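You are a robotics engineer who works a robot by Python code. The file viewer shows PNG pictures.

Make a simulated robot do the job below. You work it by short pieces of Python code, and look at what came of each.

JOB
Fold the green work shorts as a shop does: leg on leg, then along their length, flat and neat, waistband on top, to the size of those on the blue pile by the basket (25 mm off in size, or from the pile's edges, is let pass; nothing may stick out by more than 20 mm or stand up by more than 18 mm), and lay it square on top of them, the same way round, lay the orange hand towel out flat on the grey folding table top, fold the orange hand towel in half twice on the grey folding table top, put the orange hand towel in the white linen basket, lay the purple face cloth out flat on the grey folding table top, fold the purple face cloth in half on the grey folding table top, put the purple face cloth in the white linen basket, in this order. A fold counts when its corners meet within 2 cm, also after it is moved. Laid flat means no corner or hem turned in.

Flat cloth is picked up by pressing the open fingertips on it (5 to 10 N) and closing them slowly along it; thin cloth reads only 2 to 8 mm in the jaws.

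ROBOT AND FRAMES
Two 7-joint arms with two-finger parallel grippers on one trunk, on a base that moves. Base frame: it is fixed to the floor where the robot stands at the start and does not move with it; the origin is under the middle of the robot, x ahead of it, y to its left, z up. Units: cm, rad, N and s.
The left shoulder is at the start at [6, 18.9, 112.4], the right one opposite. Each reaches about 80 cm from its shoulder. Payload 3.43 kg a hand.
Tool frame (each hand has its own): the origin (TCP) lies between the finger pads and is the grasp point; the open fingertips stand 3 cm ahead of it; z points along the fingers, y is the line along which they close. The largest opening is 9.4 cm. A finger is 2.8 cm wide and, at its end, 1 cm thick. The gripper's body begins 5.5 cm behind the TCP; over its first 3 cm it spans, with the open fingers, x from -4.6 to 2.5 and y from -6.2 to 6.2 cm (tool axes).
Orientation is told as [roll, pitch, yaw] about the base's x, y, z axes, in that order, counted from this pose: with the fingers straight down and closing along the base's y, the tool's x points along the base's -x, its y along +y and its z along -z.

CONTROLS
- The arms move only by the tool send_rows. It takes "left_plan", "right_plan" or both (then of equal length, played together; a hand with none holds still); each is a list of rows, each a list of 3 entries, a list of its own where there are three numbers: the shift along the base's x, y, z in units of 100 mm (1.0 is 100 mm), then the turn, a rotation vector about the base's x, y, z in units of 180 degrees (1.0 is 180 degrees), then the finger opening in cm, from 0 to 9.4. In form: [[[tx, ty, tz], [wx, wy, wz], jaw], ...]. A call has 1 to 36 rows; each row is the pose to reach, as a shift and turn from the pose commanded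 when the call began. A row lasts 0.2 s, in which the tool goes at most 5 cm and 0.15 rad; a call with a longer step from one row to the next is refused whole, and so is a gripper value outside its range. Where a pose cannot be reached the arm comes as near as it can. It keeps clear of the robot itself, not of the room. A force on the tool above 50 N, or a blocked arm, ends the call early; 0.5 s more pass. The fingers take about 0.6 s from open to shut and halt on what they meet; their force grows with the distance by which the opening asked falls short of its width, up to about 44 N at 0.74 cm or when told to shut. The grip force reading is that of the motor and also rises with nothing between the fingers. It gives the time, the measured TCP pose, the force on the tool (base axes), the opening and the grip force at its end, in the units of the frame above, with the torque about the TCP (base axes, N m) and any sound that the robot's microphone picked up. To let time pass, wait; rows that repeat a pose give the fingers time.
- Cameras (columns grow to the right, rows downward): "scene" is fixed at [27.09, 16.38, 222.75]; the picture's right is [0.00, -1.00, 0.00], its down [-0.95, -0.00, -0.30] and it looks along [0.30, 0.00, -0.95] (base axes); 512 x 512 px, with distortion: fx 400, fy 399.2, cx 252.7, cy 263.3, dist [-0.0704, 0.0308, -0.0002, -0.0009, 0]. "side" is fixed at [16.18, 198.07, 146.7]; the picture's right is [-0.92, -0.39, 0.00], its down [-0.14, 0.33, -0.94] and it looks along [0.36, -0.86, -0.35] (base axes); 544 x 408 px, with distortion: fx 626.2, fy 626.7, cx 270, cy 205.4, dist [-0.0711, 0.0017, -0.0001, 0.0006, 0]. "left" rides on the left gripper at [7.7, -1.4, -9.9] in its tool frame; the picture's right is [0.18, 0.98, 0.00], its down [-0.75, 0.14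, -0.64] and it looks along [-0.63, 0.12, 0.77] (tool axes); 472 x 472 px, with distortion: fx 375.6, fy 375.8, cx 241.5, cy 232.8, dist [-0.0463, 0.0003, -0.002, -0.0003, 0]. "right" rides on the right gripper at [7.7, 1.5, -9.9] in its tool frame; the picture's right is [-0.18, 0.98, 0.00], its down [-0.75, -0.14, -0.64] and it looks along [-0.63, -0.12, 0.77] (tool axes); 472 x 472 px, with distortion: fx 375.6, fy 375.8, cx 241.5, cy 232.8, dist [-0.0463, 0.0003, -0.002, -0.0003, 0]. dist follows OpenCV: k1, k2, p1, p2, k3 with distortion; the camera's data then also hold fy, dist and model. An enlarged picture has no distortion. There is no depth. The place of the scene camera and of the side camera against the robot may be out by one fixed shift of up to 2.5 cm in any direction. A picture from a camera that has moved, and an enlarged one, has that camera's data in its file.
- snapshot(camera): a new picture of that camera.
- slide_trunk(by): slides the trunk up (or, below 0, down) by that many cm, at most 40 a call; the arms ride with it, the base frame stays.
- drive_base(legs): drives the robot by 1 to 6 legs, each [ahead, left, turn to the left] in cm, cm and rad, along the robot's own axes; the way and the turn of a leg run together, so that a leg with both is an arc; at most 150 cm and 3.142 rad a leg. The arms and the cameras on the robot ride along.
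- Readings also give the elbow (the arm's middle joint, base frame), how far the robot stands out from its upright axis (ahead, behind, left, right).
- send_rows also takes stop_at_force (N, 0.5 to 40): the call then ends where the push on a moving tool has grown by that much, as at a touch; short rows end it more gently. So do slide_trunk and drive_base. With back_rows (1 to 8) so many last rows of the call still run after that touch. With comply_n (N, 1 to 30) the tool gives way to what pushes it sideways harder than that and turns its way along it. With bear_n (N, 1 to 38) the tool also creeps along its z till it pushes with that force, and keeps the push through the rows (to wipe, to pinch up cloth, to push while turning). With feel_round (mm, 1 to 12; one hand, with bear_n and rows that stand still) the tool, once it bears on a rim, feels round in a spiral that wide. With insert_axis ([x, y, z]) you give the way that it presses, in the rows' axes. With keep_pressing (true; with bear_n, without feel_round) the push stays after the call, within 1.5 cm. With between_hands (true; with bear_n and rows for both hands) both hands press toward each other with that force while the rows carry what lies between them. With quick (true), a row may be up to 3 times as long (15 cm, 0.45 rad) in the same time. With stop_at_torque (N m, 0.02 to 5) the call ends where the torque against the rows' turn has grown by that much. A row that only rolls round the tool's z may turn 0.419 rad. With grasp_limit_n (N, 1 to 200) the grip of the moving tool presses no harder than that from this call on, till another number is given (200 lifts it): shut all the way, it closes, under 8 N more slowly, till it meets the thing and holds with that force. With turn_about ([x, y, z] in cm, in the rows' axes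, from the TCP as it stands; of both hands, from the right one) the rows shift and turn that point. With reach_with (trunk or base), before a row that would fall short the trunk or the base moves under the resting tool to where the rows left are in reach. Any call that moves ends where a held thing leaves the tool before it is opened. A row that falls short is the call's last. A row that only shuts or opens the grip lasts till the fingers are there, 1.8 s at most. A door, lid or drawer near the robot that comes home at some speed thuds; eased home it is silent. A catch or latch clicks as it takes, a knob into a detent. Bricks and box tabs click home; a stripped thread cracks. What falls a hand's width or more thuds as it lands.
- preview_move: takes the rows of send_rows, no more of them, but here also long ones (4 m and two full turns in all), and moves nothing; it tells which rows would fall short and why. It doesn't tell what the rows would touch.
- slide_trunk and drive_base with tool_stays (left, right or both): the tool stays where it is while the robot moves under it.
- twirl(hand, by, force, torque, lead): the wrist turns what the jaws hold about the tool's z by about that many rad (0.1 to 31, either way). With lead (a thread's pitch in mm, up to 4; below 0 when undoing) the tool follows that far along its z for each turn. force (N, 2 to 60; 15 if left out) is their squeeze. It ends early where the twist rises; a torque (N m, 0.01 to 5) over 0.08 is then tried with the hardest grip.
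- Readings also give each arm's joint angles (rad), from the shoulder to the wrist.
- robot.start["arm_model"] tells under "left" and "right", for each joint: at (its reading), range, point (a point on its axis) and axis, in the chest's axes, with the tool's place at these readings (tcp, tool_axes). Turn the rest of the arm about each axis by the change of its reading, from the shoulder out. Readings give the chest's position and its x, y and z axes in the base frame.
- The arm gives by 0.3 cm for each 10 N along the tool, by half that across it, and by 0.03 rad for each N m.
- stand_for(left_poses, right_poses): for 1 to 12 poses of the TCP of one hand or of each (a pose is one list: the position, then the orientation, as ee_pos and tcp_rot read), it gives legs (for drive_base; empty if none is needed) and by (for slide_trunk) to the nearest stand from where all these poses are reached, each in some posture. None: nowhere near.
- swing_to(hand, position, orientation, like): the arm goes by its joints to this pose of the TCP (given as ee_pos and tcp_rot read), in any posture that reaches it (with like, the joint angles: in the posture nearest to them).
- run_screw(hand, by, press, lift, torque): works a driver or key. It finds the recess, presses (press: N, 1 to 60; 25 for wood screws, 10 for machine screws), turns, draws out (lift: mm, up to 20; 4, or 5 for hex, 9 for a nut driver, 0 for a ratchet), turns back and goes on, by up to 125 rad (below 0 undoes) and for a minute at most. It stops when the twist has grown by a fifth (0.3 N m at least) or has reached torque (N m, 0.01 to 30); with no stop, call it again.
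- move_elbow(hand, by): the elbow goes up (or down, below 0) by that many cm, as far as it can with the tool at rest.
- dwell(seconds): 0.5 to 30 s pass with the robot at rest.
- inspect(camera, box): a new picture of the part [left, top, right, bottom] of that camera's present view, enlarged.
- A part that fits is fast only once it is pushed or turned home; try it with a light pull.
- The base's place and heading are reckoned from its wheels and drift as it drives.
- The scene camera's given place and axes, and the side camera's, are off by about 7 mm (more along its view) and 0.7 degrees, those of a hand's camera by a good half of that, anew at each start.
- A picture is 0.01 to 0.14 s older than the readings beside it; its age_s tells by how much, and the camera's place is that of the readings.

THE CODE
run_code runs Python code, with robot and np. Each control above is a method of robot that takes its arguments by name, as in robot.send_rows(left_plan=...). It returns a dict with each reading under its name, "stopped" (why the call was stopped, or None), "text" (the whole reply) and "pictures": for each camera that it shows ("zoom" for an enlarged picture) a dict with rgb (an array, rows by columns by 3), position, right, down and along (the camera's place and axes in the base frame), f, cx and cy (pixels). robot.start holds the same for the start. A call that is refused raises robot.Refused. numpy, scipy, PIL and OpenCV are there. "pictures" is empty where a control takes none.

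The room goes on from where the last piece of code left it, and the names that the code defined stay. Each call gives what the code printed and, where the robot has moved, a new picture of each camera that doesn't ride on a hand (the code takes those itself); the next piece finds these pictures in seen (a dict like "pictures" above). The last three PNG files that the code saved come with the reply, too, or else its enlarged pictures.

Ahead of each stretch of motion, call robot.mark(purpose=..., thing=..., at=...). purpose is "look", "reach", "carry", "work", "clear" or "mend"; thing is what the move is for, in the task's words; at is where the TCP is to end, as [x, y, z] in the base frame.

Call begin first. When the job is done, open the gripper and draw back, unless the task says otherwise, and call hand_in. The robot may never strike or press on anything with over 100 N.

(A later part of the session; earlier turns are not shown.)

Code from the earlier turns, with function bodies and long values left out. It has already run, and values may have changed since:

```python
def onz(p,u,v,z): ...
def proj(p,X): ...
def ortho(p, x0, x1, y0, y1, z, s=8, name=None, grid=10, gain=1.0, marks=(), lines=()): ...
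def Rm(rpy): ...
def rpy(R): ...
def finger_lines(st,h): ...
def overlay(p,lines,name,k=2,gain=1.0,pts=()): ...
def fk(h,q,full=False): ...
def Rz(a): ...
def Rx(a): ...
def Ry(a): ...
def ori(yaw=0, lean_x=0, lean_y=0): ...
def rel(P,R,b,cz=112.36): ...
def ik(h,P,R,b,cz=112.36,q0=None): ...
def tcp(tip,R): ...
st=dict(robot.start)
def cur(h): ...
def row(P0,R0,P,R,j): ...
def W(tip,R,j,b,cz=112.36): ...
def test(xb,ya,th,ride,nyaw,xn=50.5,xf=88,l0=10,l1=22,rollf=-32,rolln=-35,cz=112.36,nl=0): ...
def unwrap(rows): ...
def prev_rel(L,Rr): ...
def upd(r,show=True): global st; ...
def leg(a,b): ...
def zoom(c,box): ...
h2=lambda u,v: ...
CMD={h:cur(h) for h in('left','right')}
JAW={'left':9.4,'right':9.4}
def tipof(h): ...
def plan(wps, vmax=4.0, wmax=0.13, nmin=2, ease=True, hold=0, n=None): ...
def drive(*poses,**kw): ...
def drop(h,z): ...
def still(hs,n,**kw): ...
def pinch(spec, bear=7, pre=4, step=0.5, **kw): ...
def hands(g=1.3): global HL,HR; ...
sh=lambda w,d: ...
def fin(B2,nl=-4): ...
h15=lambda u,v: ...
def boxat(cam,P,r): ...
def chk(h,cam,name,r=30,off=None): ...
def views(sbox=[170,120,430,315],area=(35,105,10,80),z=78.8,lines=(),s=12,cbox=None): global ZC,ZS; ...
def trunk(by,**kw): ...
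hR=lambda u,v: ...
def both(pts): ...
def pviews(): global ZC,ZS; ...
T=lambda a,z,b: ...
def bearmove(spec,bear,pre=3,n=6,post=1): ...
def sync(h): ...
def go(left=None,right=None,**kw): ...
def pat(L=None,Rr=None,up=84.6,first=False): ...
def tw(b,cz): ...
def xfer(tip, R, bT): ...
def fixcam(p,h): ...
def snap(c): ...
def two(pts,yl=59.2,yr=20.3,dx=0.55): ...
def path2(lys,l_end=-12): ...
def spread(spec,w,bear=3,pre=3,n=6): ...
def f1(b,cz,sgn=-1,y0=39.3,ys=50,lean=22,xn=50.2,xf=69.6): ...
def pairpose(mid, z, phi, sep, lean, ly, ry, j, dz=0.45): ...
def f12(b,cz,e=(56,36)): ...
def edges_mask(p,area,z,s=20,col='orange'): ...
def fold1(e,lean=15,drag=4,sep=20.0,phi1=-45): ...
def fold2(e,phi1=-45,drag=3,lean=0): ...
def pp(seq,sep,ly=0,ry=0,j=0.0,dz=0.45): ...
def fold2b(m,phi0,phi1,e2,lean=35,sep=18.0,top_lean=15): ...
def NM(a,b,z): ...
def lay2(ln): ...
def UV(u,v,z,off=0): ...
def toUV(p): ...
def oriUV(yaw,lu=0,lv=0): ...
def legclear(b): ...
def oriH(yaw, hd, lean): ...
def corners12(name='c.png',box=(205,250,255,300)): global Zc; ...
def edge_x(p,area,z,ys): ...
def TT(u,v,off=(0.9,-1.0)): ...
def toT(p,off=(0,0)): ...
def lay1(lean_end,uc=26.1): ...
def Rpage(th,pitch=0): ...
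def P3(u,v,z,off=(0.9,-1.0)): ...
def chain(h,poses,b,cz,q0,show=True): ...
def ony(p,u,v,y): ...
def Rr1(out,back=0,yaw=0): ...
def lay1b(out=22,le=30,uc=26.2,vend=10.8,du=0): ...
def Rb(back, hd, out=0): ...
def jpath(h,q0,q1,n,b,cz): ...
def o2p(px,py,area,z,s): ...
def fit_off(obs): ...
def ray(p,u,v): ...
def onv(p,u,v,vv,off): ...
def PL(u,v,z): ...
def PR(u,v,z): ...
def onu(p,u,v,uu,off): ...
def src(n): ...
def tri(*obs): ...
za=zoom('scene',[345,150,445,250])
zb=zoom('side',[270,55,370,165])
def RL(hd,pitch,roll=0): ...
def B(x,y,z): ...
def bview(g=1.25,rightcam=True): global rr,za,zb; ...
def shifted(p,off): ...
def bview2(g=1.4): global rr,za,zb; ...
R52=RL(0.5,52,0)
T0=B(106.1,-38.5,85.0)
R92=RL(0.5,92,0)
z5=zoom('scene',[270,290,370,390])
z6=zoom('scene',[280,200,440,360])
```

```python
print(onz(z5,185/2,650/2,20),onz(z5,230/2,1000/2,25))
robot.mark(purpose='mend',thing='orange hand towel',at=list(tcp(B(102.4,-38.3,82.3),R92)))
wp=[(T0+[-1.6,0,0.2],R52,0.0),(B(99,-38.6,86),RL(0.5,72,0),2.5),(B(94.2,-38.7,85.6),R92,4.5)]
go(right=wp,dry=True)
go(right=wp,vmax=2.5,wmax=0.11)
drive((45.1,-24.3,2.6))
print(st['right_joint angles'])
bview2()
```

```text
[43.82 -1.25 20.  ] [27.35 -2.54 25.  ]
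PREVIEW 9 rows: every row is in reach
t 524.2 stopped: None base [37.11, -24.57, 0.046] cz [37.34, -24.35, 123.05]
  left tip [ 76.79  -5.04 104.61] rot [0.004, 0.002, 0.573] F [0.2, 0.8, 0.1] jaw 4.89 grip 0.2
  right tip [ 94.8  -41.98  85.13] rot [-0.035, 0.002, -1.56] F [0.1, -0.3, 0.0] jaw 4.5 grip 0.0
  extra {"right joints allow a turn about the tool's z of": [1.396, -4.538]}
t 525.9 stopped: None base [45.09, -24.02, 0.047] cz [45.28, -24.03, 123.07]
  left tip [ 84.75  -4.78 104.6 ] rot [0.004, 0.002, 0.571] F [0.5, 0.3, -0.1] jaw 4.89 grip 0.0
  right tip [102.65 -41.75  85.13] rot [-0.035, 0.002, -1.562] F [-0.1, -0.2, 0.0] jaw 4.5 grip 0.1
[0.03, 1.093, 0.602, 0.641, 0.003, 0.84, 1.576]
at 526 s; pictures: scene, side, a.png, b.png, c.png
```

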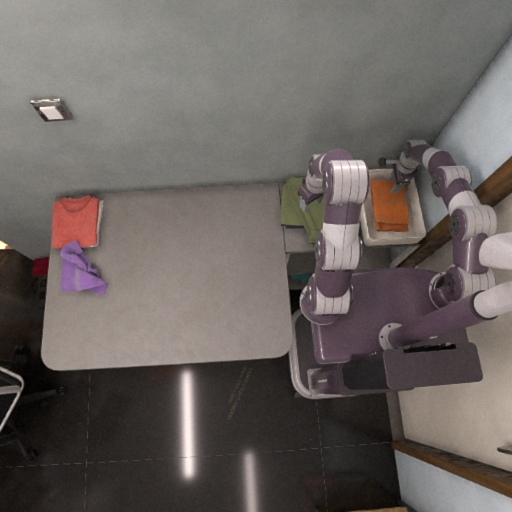

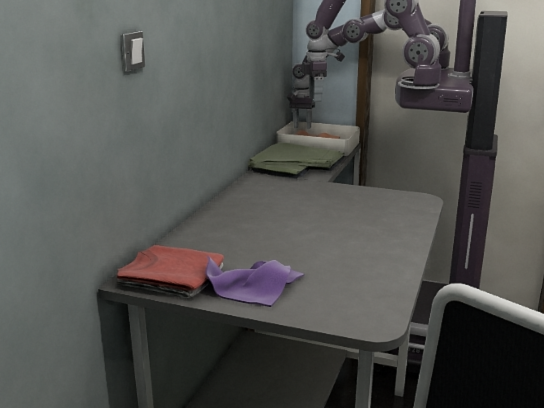

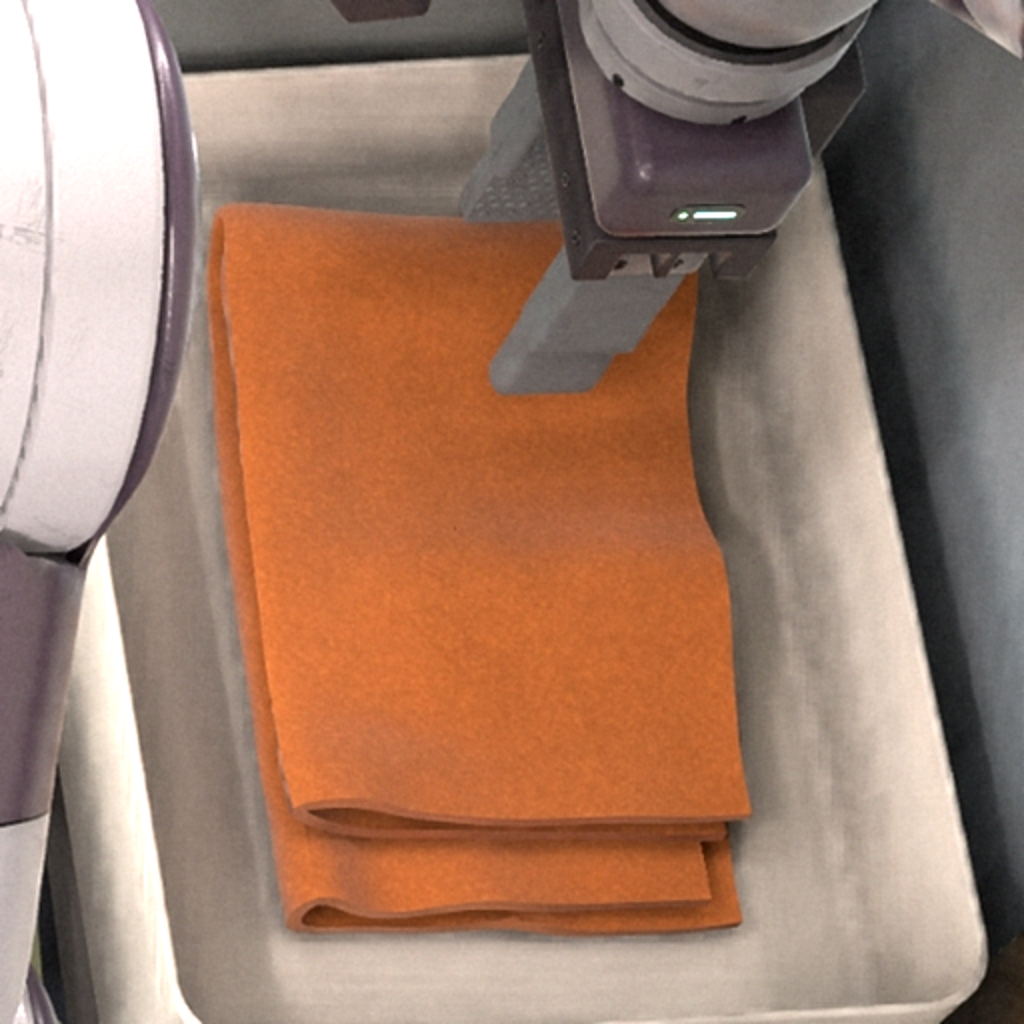

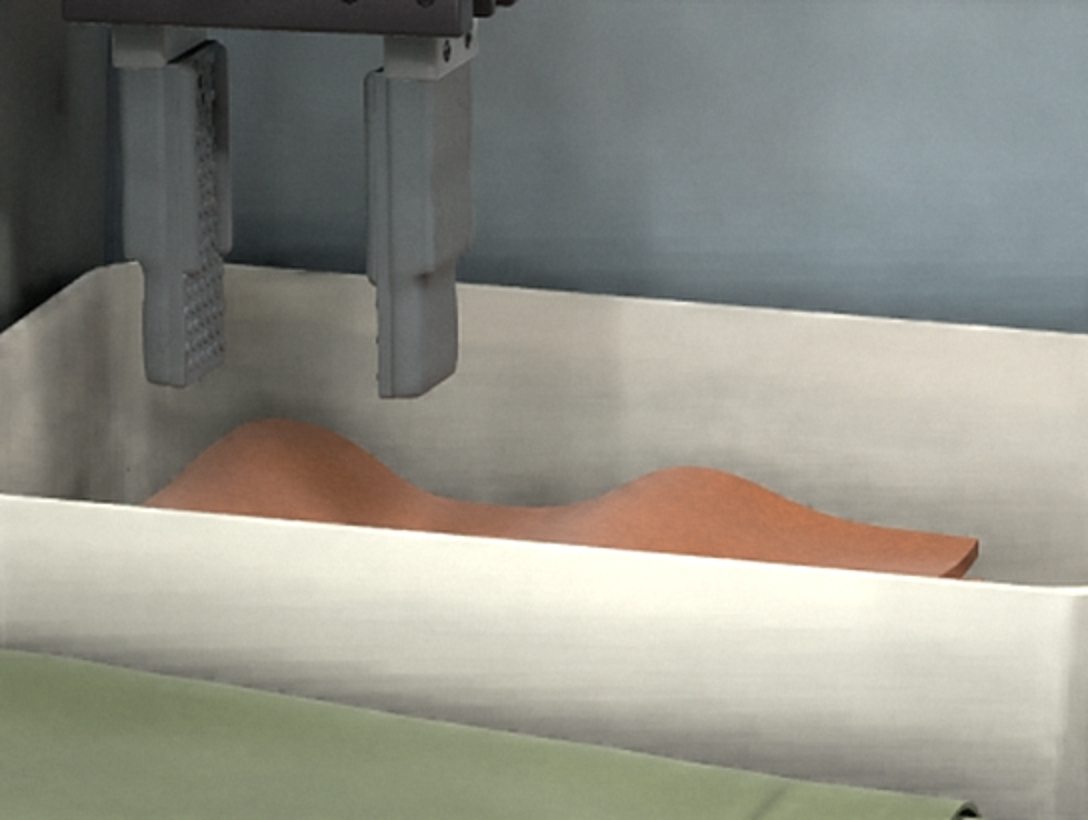

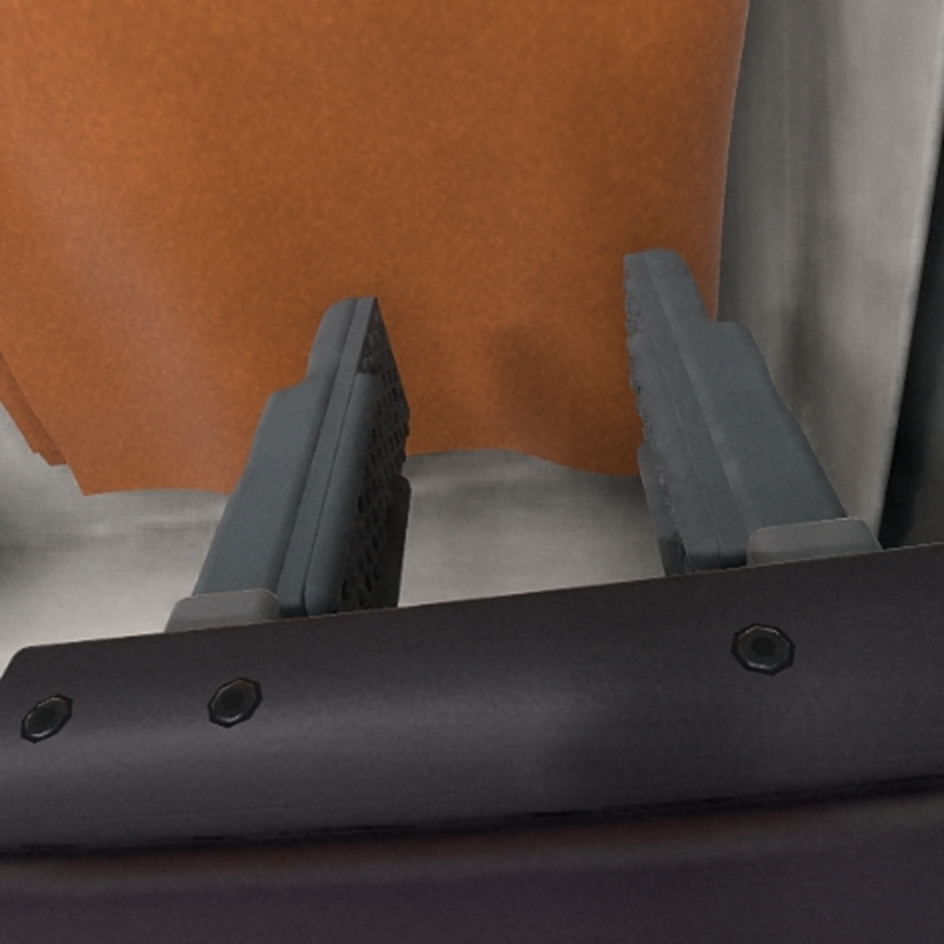

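```python
a=tri((za,465/2,221/2),(zb,186/2,387/2)); b=tri((za,497/2,392/2),(zb,421/2,397/2)); print(a,b,tipof('right'))
print(ony(zb,186/2,387/2,-36.9),ony(zb,421/2,397/2,-36.9),ony(zb,283/2,418/2,-44.1))
```

```text
(array([104.18, -36.38,  85.76]), [0.36, 0.36]) (array([ 98.7 , -36.63,  86.  ]), [0.39, 0.39]) [102.65 -41.75  85.13]
[104.03 -36.9   85.49] [ 98.41 -36.9   85.8 ] [104.31 -44.1   83.11]
at 526 s; pictures: none, as the robot has not moved
```

```python
OB=np.array([0.85,-3.6,-0.5])
T1=tipof('right').copy()
go(right=[(T1+[0.6,0,-2.0],R92,4.5),(T1+[0.5,0,-3.3],R92,4.5),(T1+[-1.95,0,-3.4],R92,4.5)],vmax=0.6,hold=2)
bview2()
```

```text
t 528.7 stopped: None base [45.08, -24.02, 0.047] cz [45.23, -24.04, 123.09]
  left tip [ 84.75  -4.79 104.58] rot [0.003, 0.002, 0.569] F [0.1, 0.6, 0.1] jaw 4.89 grip 0.1
  right tip [100.65 -41.72  81.71] rot [-0.035, 0.003, -1.562] F [0.4, 0.0, -0.1] jaw 4.5 grip 0.3
  extra {'left_mean force': [0.2, 0.41, 0.09], 'right_mean force': [0.3, 0.01, -0.06], "right joints allow a turn about the tool's z of": [1.396, -4.538]}
at 529 s; pictures: scene, side, a.png, b.png, c.png
```

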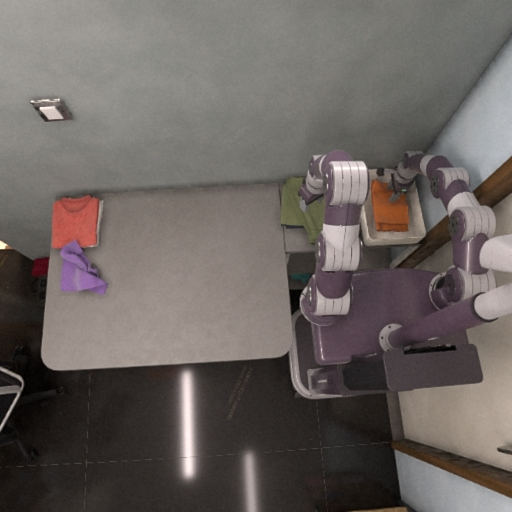

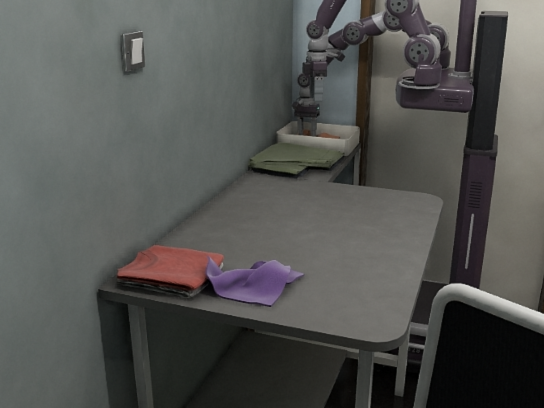

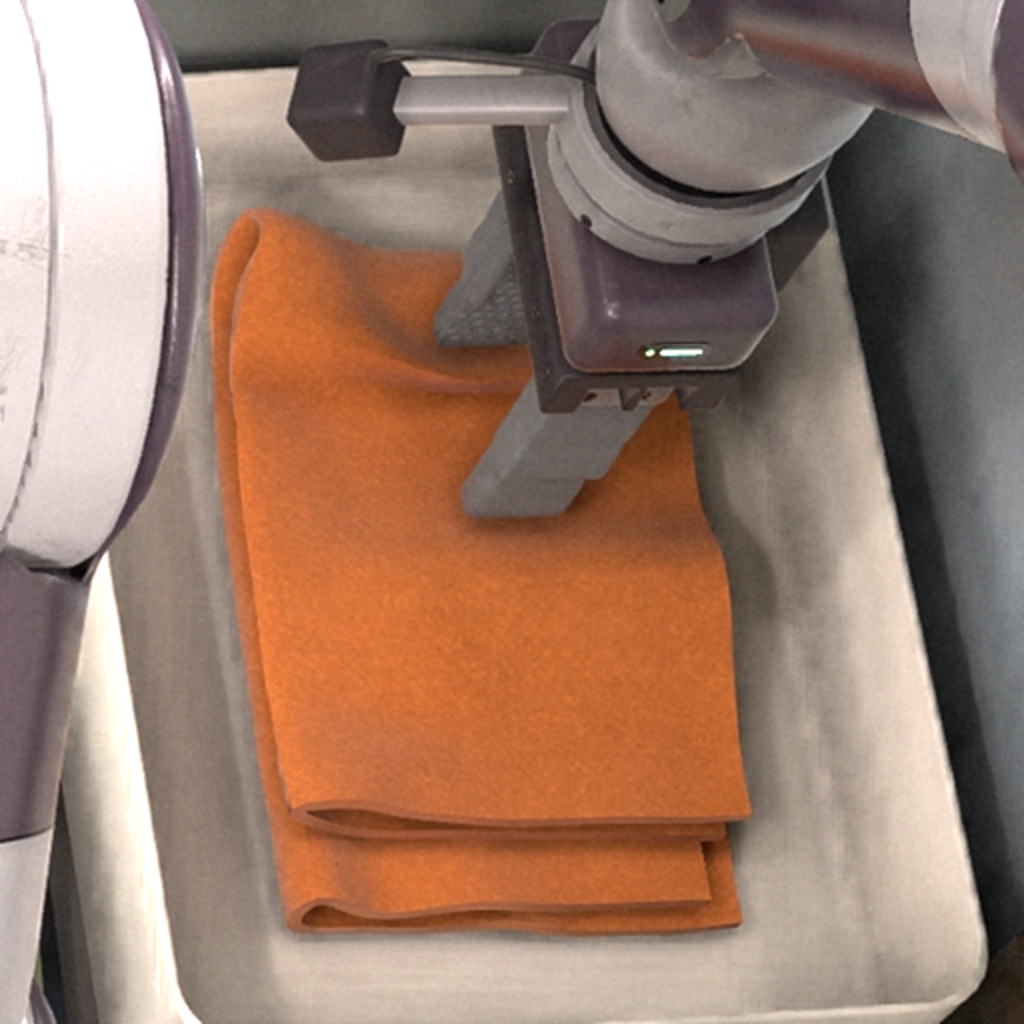

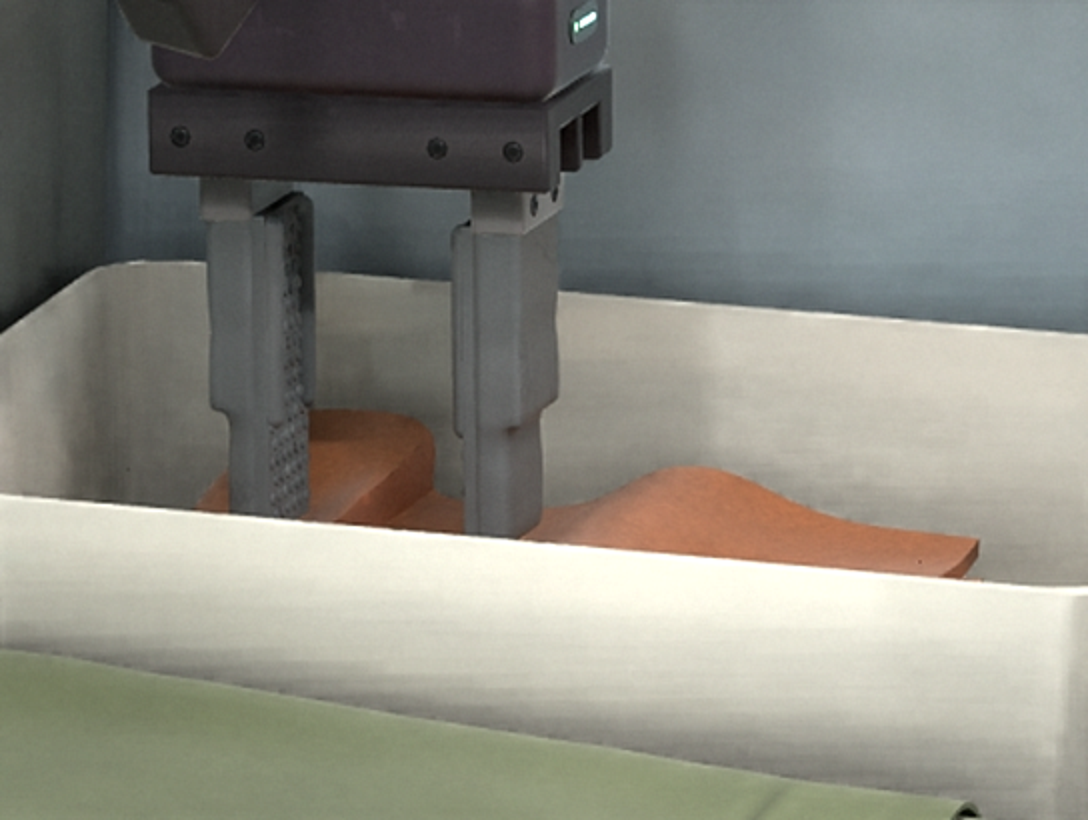

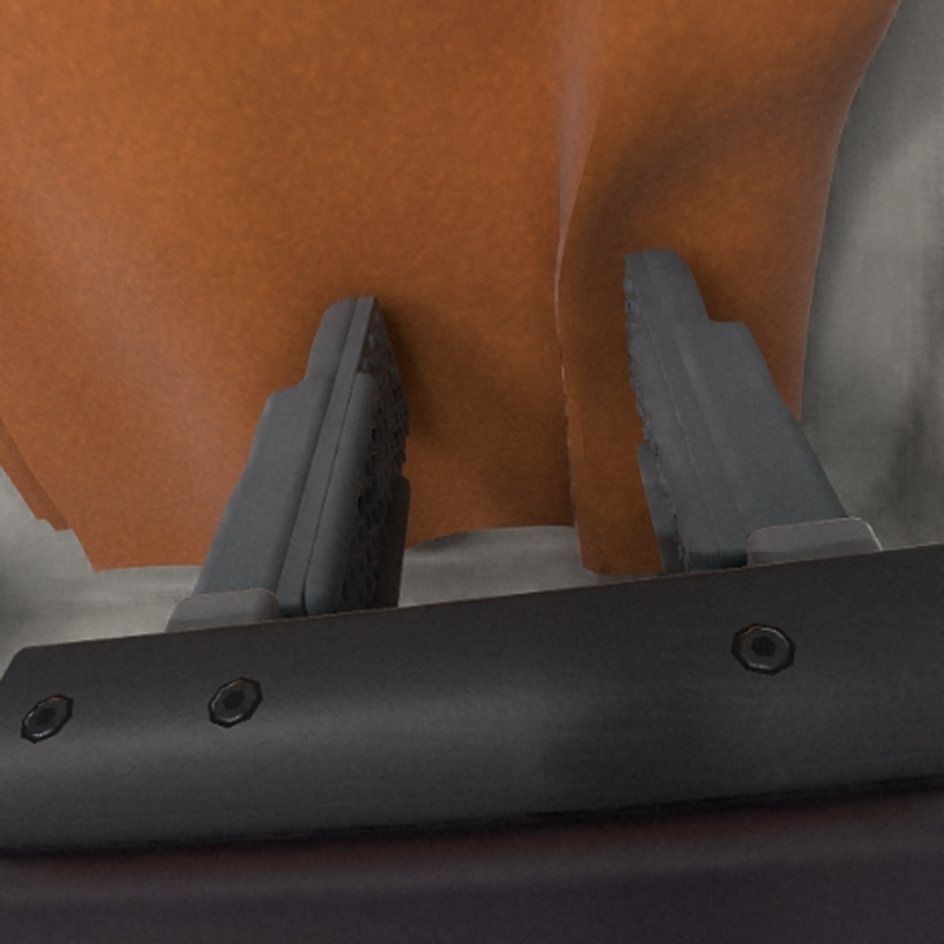

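```python
spread({'right':(-1.55,0,0)},7.6,bear=5,pre=6,n=7)
bview2()
```

```text
t 534.9 stopped: None base [45.08, -24.02, 0.047] cz [45.22, -23.99, 123.09]
  left tip [ 84.75  -4.79 104.59] rot [0.003, 0.002, 0.569] F [0.1, 0.3, 0.1] jaw 4.89 grip 0.1
  right tip [ 99.11 -41.71  80.95] rot [-0.032, 0.002, -1.562] F [0.9, -0.5, 1.3] jaw 7.59 grip 0.5
  extra {"right joints allow a turn about the tool's z of": [1.396, -4.538]}
at 535 s; pictures: scene, side, a.png, b.png, c.png
```

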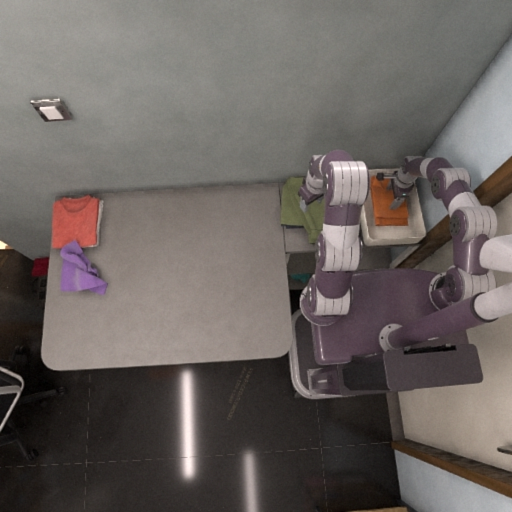

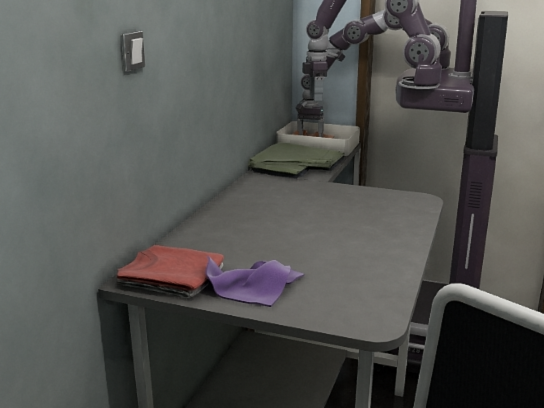

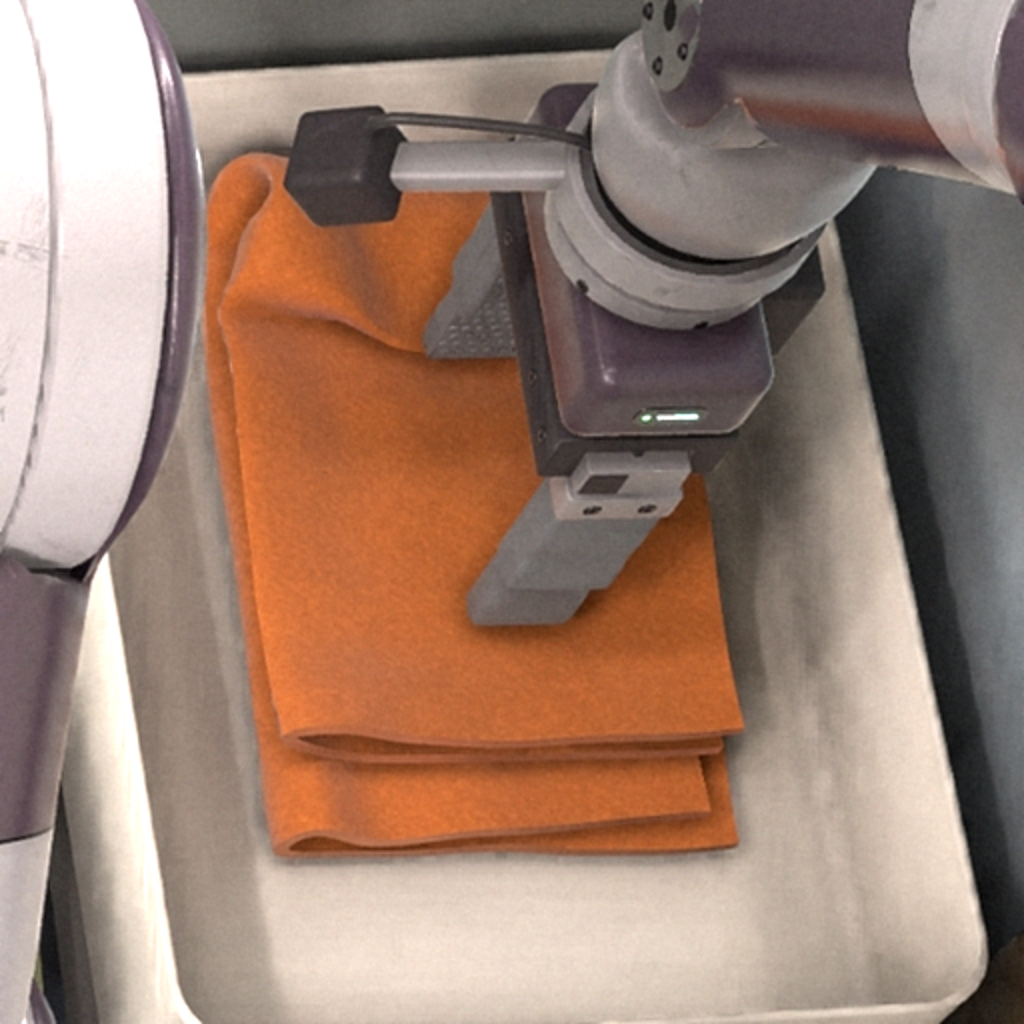

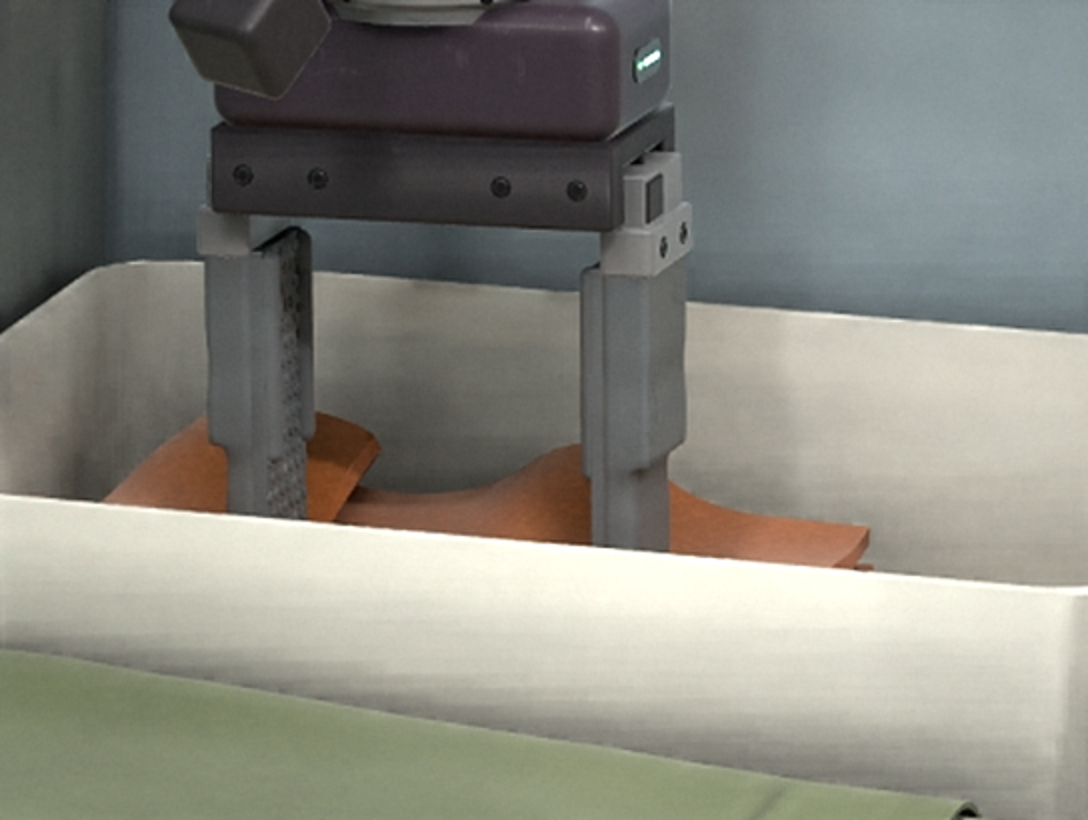

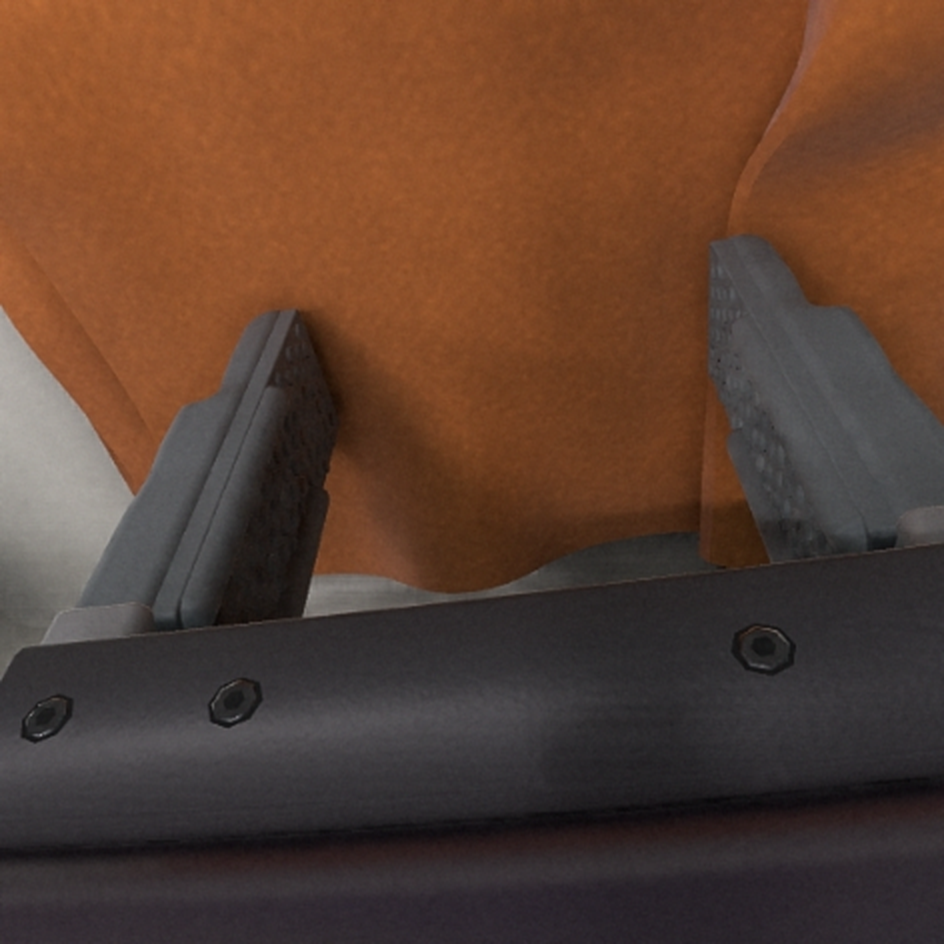

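```python
print(st['right_ft_force'],st['right_wrist_torque'],cur('right')[0],CMD['right'][0] if 'right' in CMD else None)
import dis
dis.dis(spread)
z1=zoom('scene',[368,166,402,200]); overlay(z1,[],'a.png',k=2,gain=1.5)
z2=zoom('side',[290,122,322,140]); overlay(z2,[],'b.png',k=2,gain=1.8)
h1=zoom('right',[300,60,472,300]); overlay(h1,[],'c.png',k=2,gain=1.8)
```

```text
[0.9, -0.5, 1.3] [0.05, -0.08, 0.0] [ 99.21 -41.72  83.95] [ 99.21 -41.72  83.95]
   5           RESUME                   0

   6           BUILD_MAP                0
               STORE_FAST               5 (pl)

   7           LOAD_FAST                0 (spec)
               LOAD_ATTR                1 (items + NULL|self)
               CALL                     0
               GET_ITER
       L1:     FOR_ITER               147 (to L6)
               UNPACK_SEQUENCE          2
               STORE_FAST_STORE_FAST  103 (h, d)

   8           LOAD_GLOBAL              2 (np)
               LOAD_ATTR                5 (array + NULL|self)
               LOAD_FAST                7 (d)
               LOAD_GLOBAL              6 (float)
               CALL                     2
               STORE_FAST               7 (d)

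   9           BUILD_LIST               0
               LOAD_CONST               1 ((0, 0, 0))
               LIST_EXTEND              1
               BUILD_LIST               0
               LOAD_CONST               1 ((0, 0, 0))
               LIST_EXTEND              1
               LOAD_CONST               2 (0.0)
               BUILD_LIST               3
               BUILD_LIST               1
               LOAD_FAST                3 (pre)
               BINARY_OP                5 (*)
               LOAD_GLOBAL              9 (range + NULL)
               LOAD_CONST               3 (1)
               LOAD_FAST                4 (n)
               LOAD_CONST               3 (1)
               BINARY_OP                0 (+)
               CALL                     2
               GET_ITER
               LOAD_FAST_AND_CLEAR      8 (i)
               SWAP                     2
       L2:     BUILD_LIST               0
               SWAP                     2
               GET_ITER
       L3:     FOR_ITER                62 (to L4)
               STORE_FAST               8 (i)
               LOAD_GLOBAL             11 (list + NULL)
               LOAD_GLOBAL             13 (map + NULL)
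               LOAD_GLOBAL              6 (float)
               LOAD_FAST_LOAD_FAST    120 (d, i)
               LOAD_FAST                4 (n)
               BINARY_OP               11 (/)
               BINARY_OP                5 (*)
               LOAD_CONST               4 (10)
               BINARY_OP               11 (/)
               CALL                     2
               CALL                     1
               BUILD_LIST               0
               LOAD_CONST               1 ((0, 0, 0))
               LIST_EXTEND              1
               LOAD_GLOBAL              7 (float + NULL)
               LOAD_CONST               5 (0.6)
               LOAD_FAST                1 (w)
               LOAD_CONST               5 (0.6)
               BINARY_OP               10 (-)
               LOAD_FAST                8 (i)
               BINARY_OP                5 (*)
               LOAD_FAST                4 (n)
               BINARY_OP               11 (/)
               BINARY_OP                0 (+)
               CALL                     1
               BUILD_LIST               3
               LIST_APPEND              2
               JUMP_BACKWARD           64 (to L3)
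       L4:     END_FOR
               POP_TOP
       L5:     SWAP                     2
               STORE_FAST               8 (i)
               BINARY_OP                0 (+)
               STORE_FAST               9 (rows)

  10           LOAD_FAST_LOAD_FAST    153 (rows, rows)
               LOAD_CONST               6 (-1)
               BINARY_SUBSCR
               BUILD_LIST               1
               BINARY_OP                0 (+)
               LOAD_FAST_LOAD_FAST     86 (pl, h)
               LOAD_CONST               7 ('_plan')
               BINARY_OP                0 (+)
               STORE_SUBSCR
               JUMP_BACKWARD          149 (to L1)

   7   L6:     END_FOR
               POP_TOP

  11           LOAD_GLOBAL             14 (robot)
               LOAD_ATTR               16 (send_rows)
               PUSH_NULL
               LOAD_CONST               9 (())
               BUILD_MAP                0
               LOAD_FAST                5 (pl)
               DICT_MERGE               1
               LOAD_CONST               8 ('bear_n')
               LOAD_FAST                2 (bear)
               BUILD_MAP                1
               DICT_MERGE               1
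               CALL_FUNCTION_EX         1
               STORE_FAST              10 (r)
               LOAD_GLOBAL             19 (upd + NULL)
               LOAD_FAST               10 (r)
               CALL                     1
               POP_TOP

  12           LOAD_FAST                0 (spec)
               GET_ITER
       L7:     FOR_ITER                22 (to L8)
               STORE_FAST_LOAD_FAST    97 (h, w)
               LOAD_GLOBAL             20 (JAW)
               LOAD_FAST                6 (h)
               STORE_SUBSCR
               LOAD_GLOBAL             23 (sync + NULL)
               LOAD_FAST                6 (h)
               CALL                     1
               POP_TOP
               JUMP_BACKWARD           24 (to L7)
       L8:     END_FOR
               POP_TOP

  13           LOAD_FAST               10 (r)
               RETURN_VALUE

  --   L9:     SWAP                     2
               POP_TOP

   9           SWAP                     2
               STORE_FAST               8 (i)
               RERAISE                  0
ExceptionTable:
  L2 to L5 -> L9 [4]
at 535 s; pictures: a.png, b.png, c.png
```

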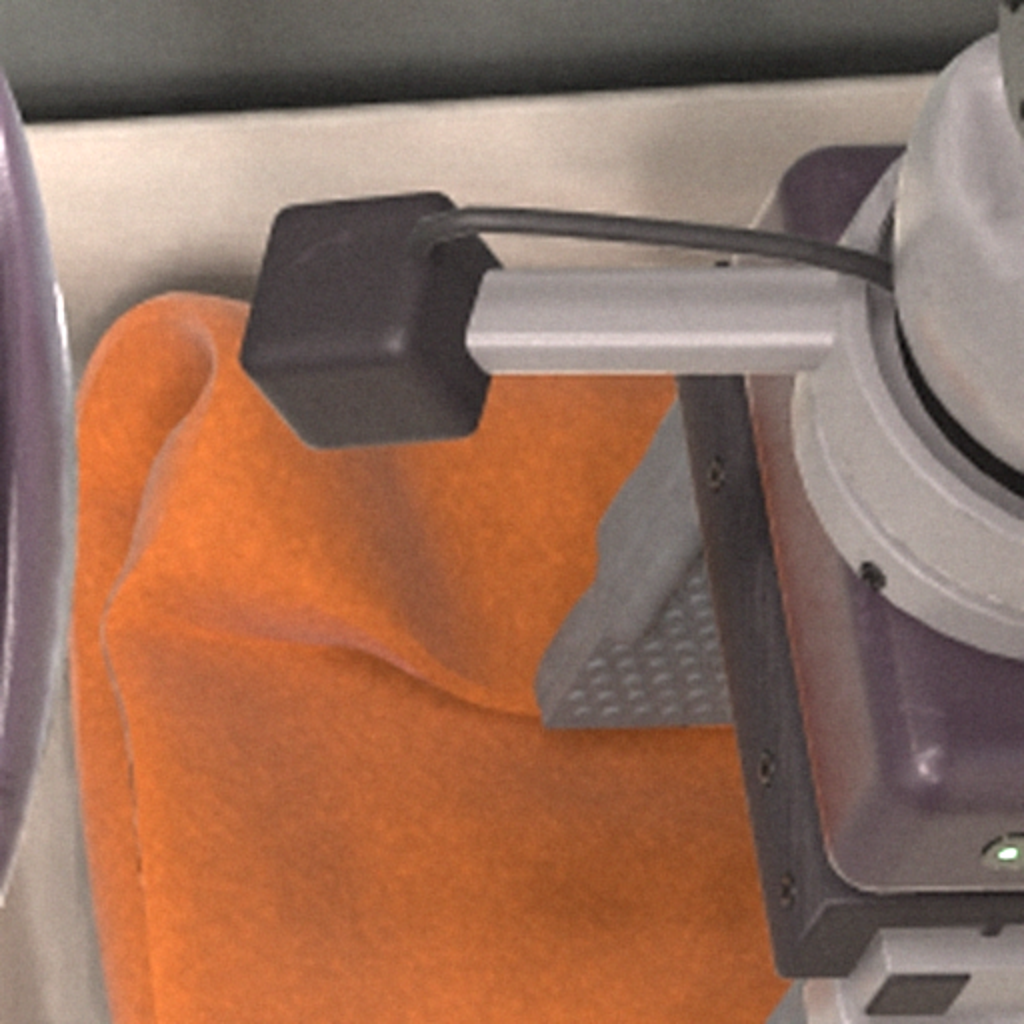

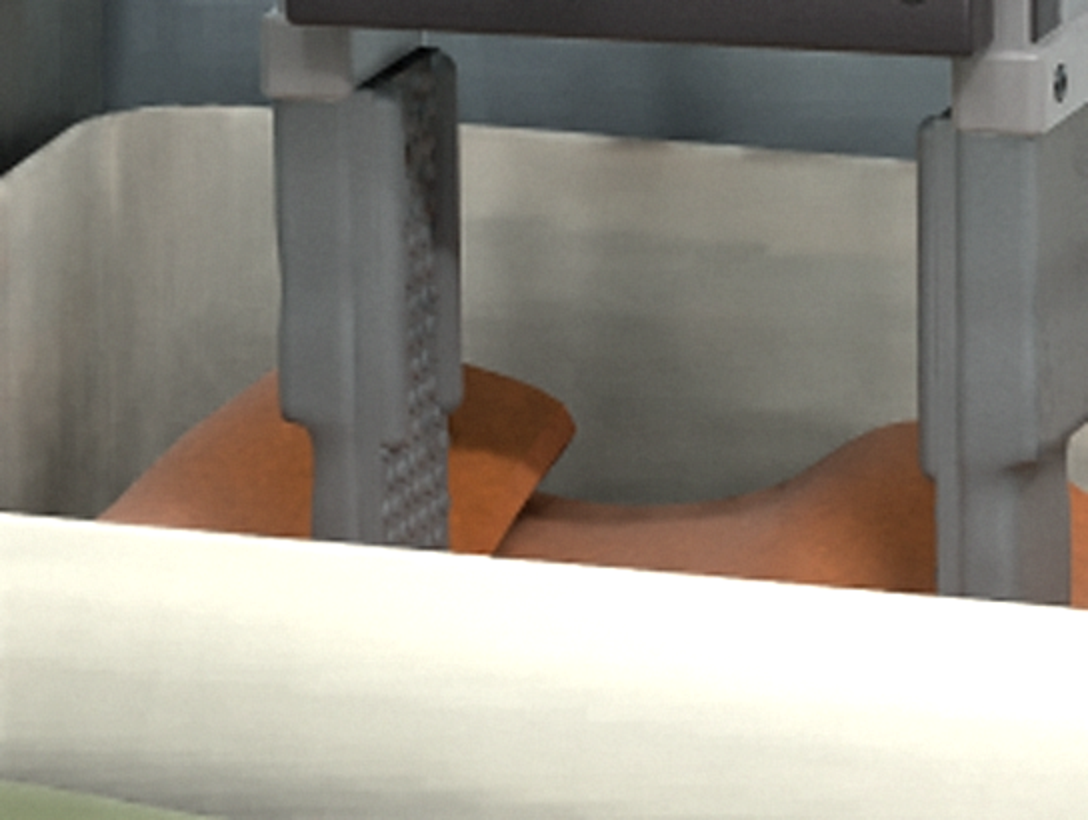

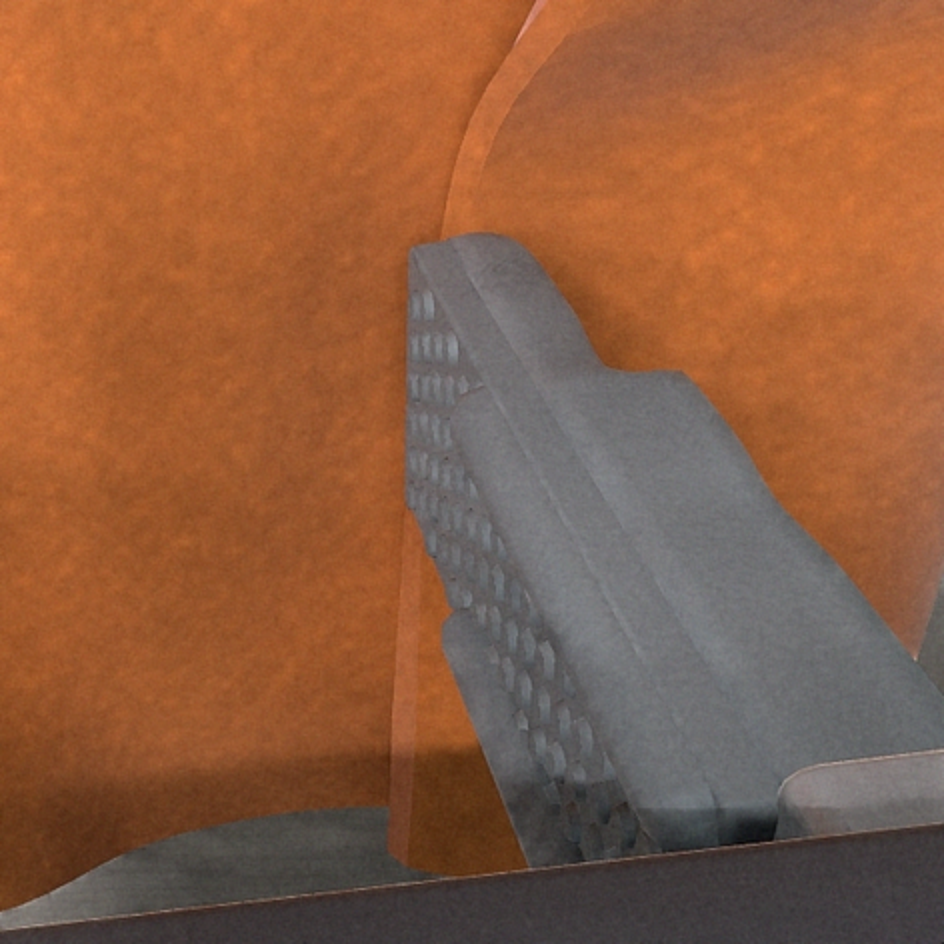

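```python
def spread2(h,shift,w,bear=5,pre=4,n=7,post=1,**kw):
    w0=float(JAW[h]); d=np.array(shift,float)
    rows=[[[0,0,0],[0,0,0],w0]]*pre+[[list(map(float,d*i/n/10)),[0,0,0],float(w0+(w-w0)*i/n)] for i in range(1,n+1)]
    rows+= [rows[-1]]*post
    r=robot.send_rows(**{h+'_plan':rows},bear_n=bear,**kw); upd(r); JAW[h]=w; sync(h); return r
R89=RL(0.5,89,0)
go(right=[(B(98.3,-38.1,84.3),R92,7.4),(B(102.5,-38.0,85.0),R89,6.4)],vmax=1.3,hold=2)
bview2()
```

```text
t 536.8 stopped: None base [45.08, -24.02, 0.047] cz [45.23, -23.99, 123.09]
  left tip [ 84.74  -4.79 104.59] rot [0.003, 0.002, 0.569] F [0.2, 0.3, 0.2] jaw 4.89 grip 0.1
  right tip [103.38 -41.63  84.52] rot [0.012, 0.0, -1.562] F [-0.1, 0.0, -0.5] jaw 6.5 grip 0.1
  extra {'left_mean force': [0.19, 0.36, 0.17], 'right_mean force': [0.11, -0.1, -0.09], "right joints allow a turn about the tool's z of": [1.396, -4.538]}
at 537 s; pictures: scene, side, a.png, b.png, c.png
```

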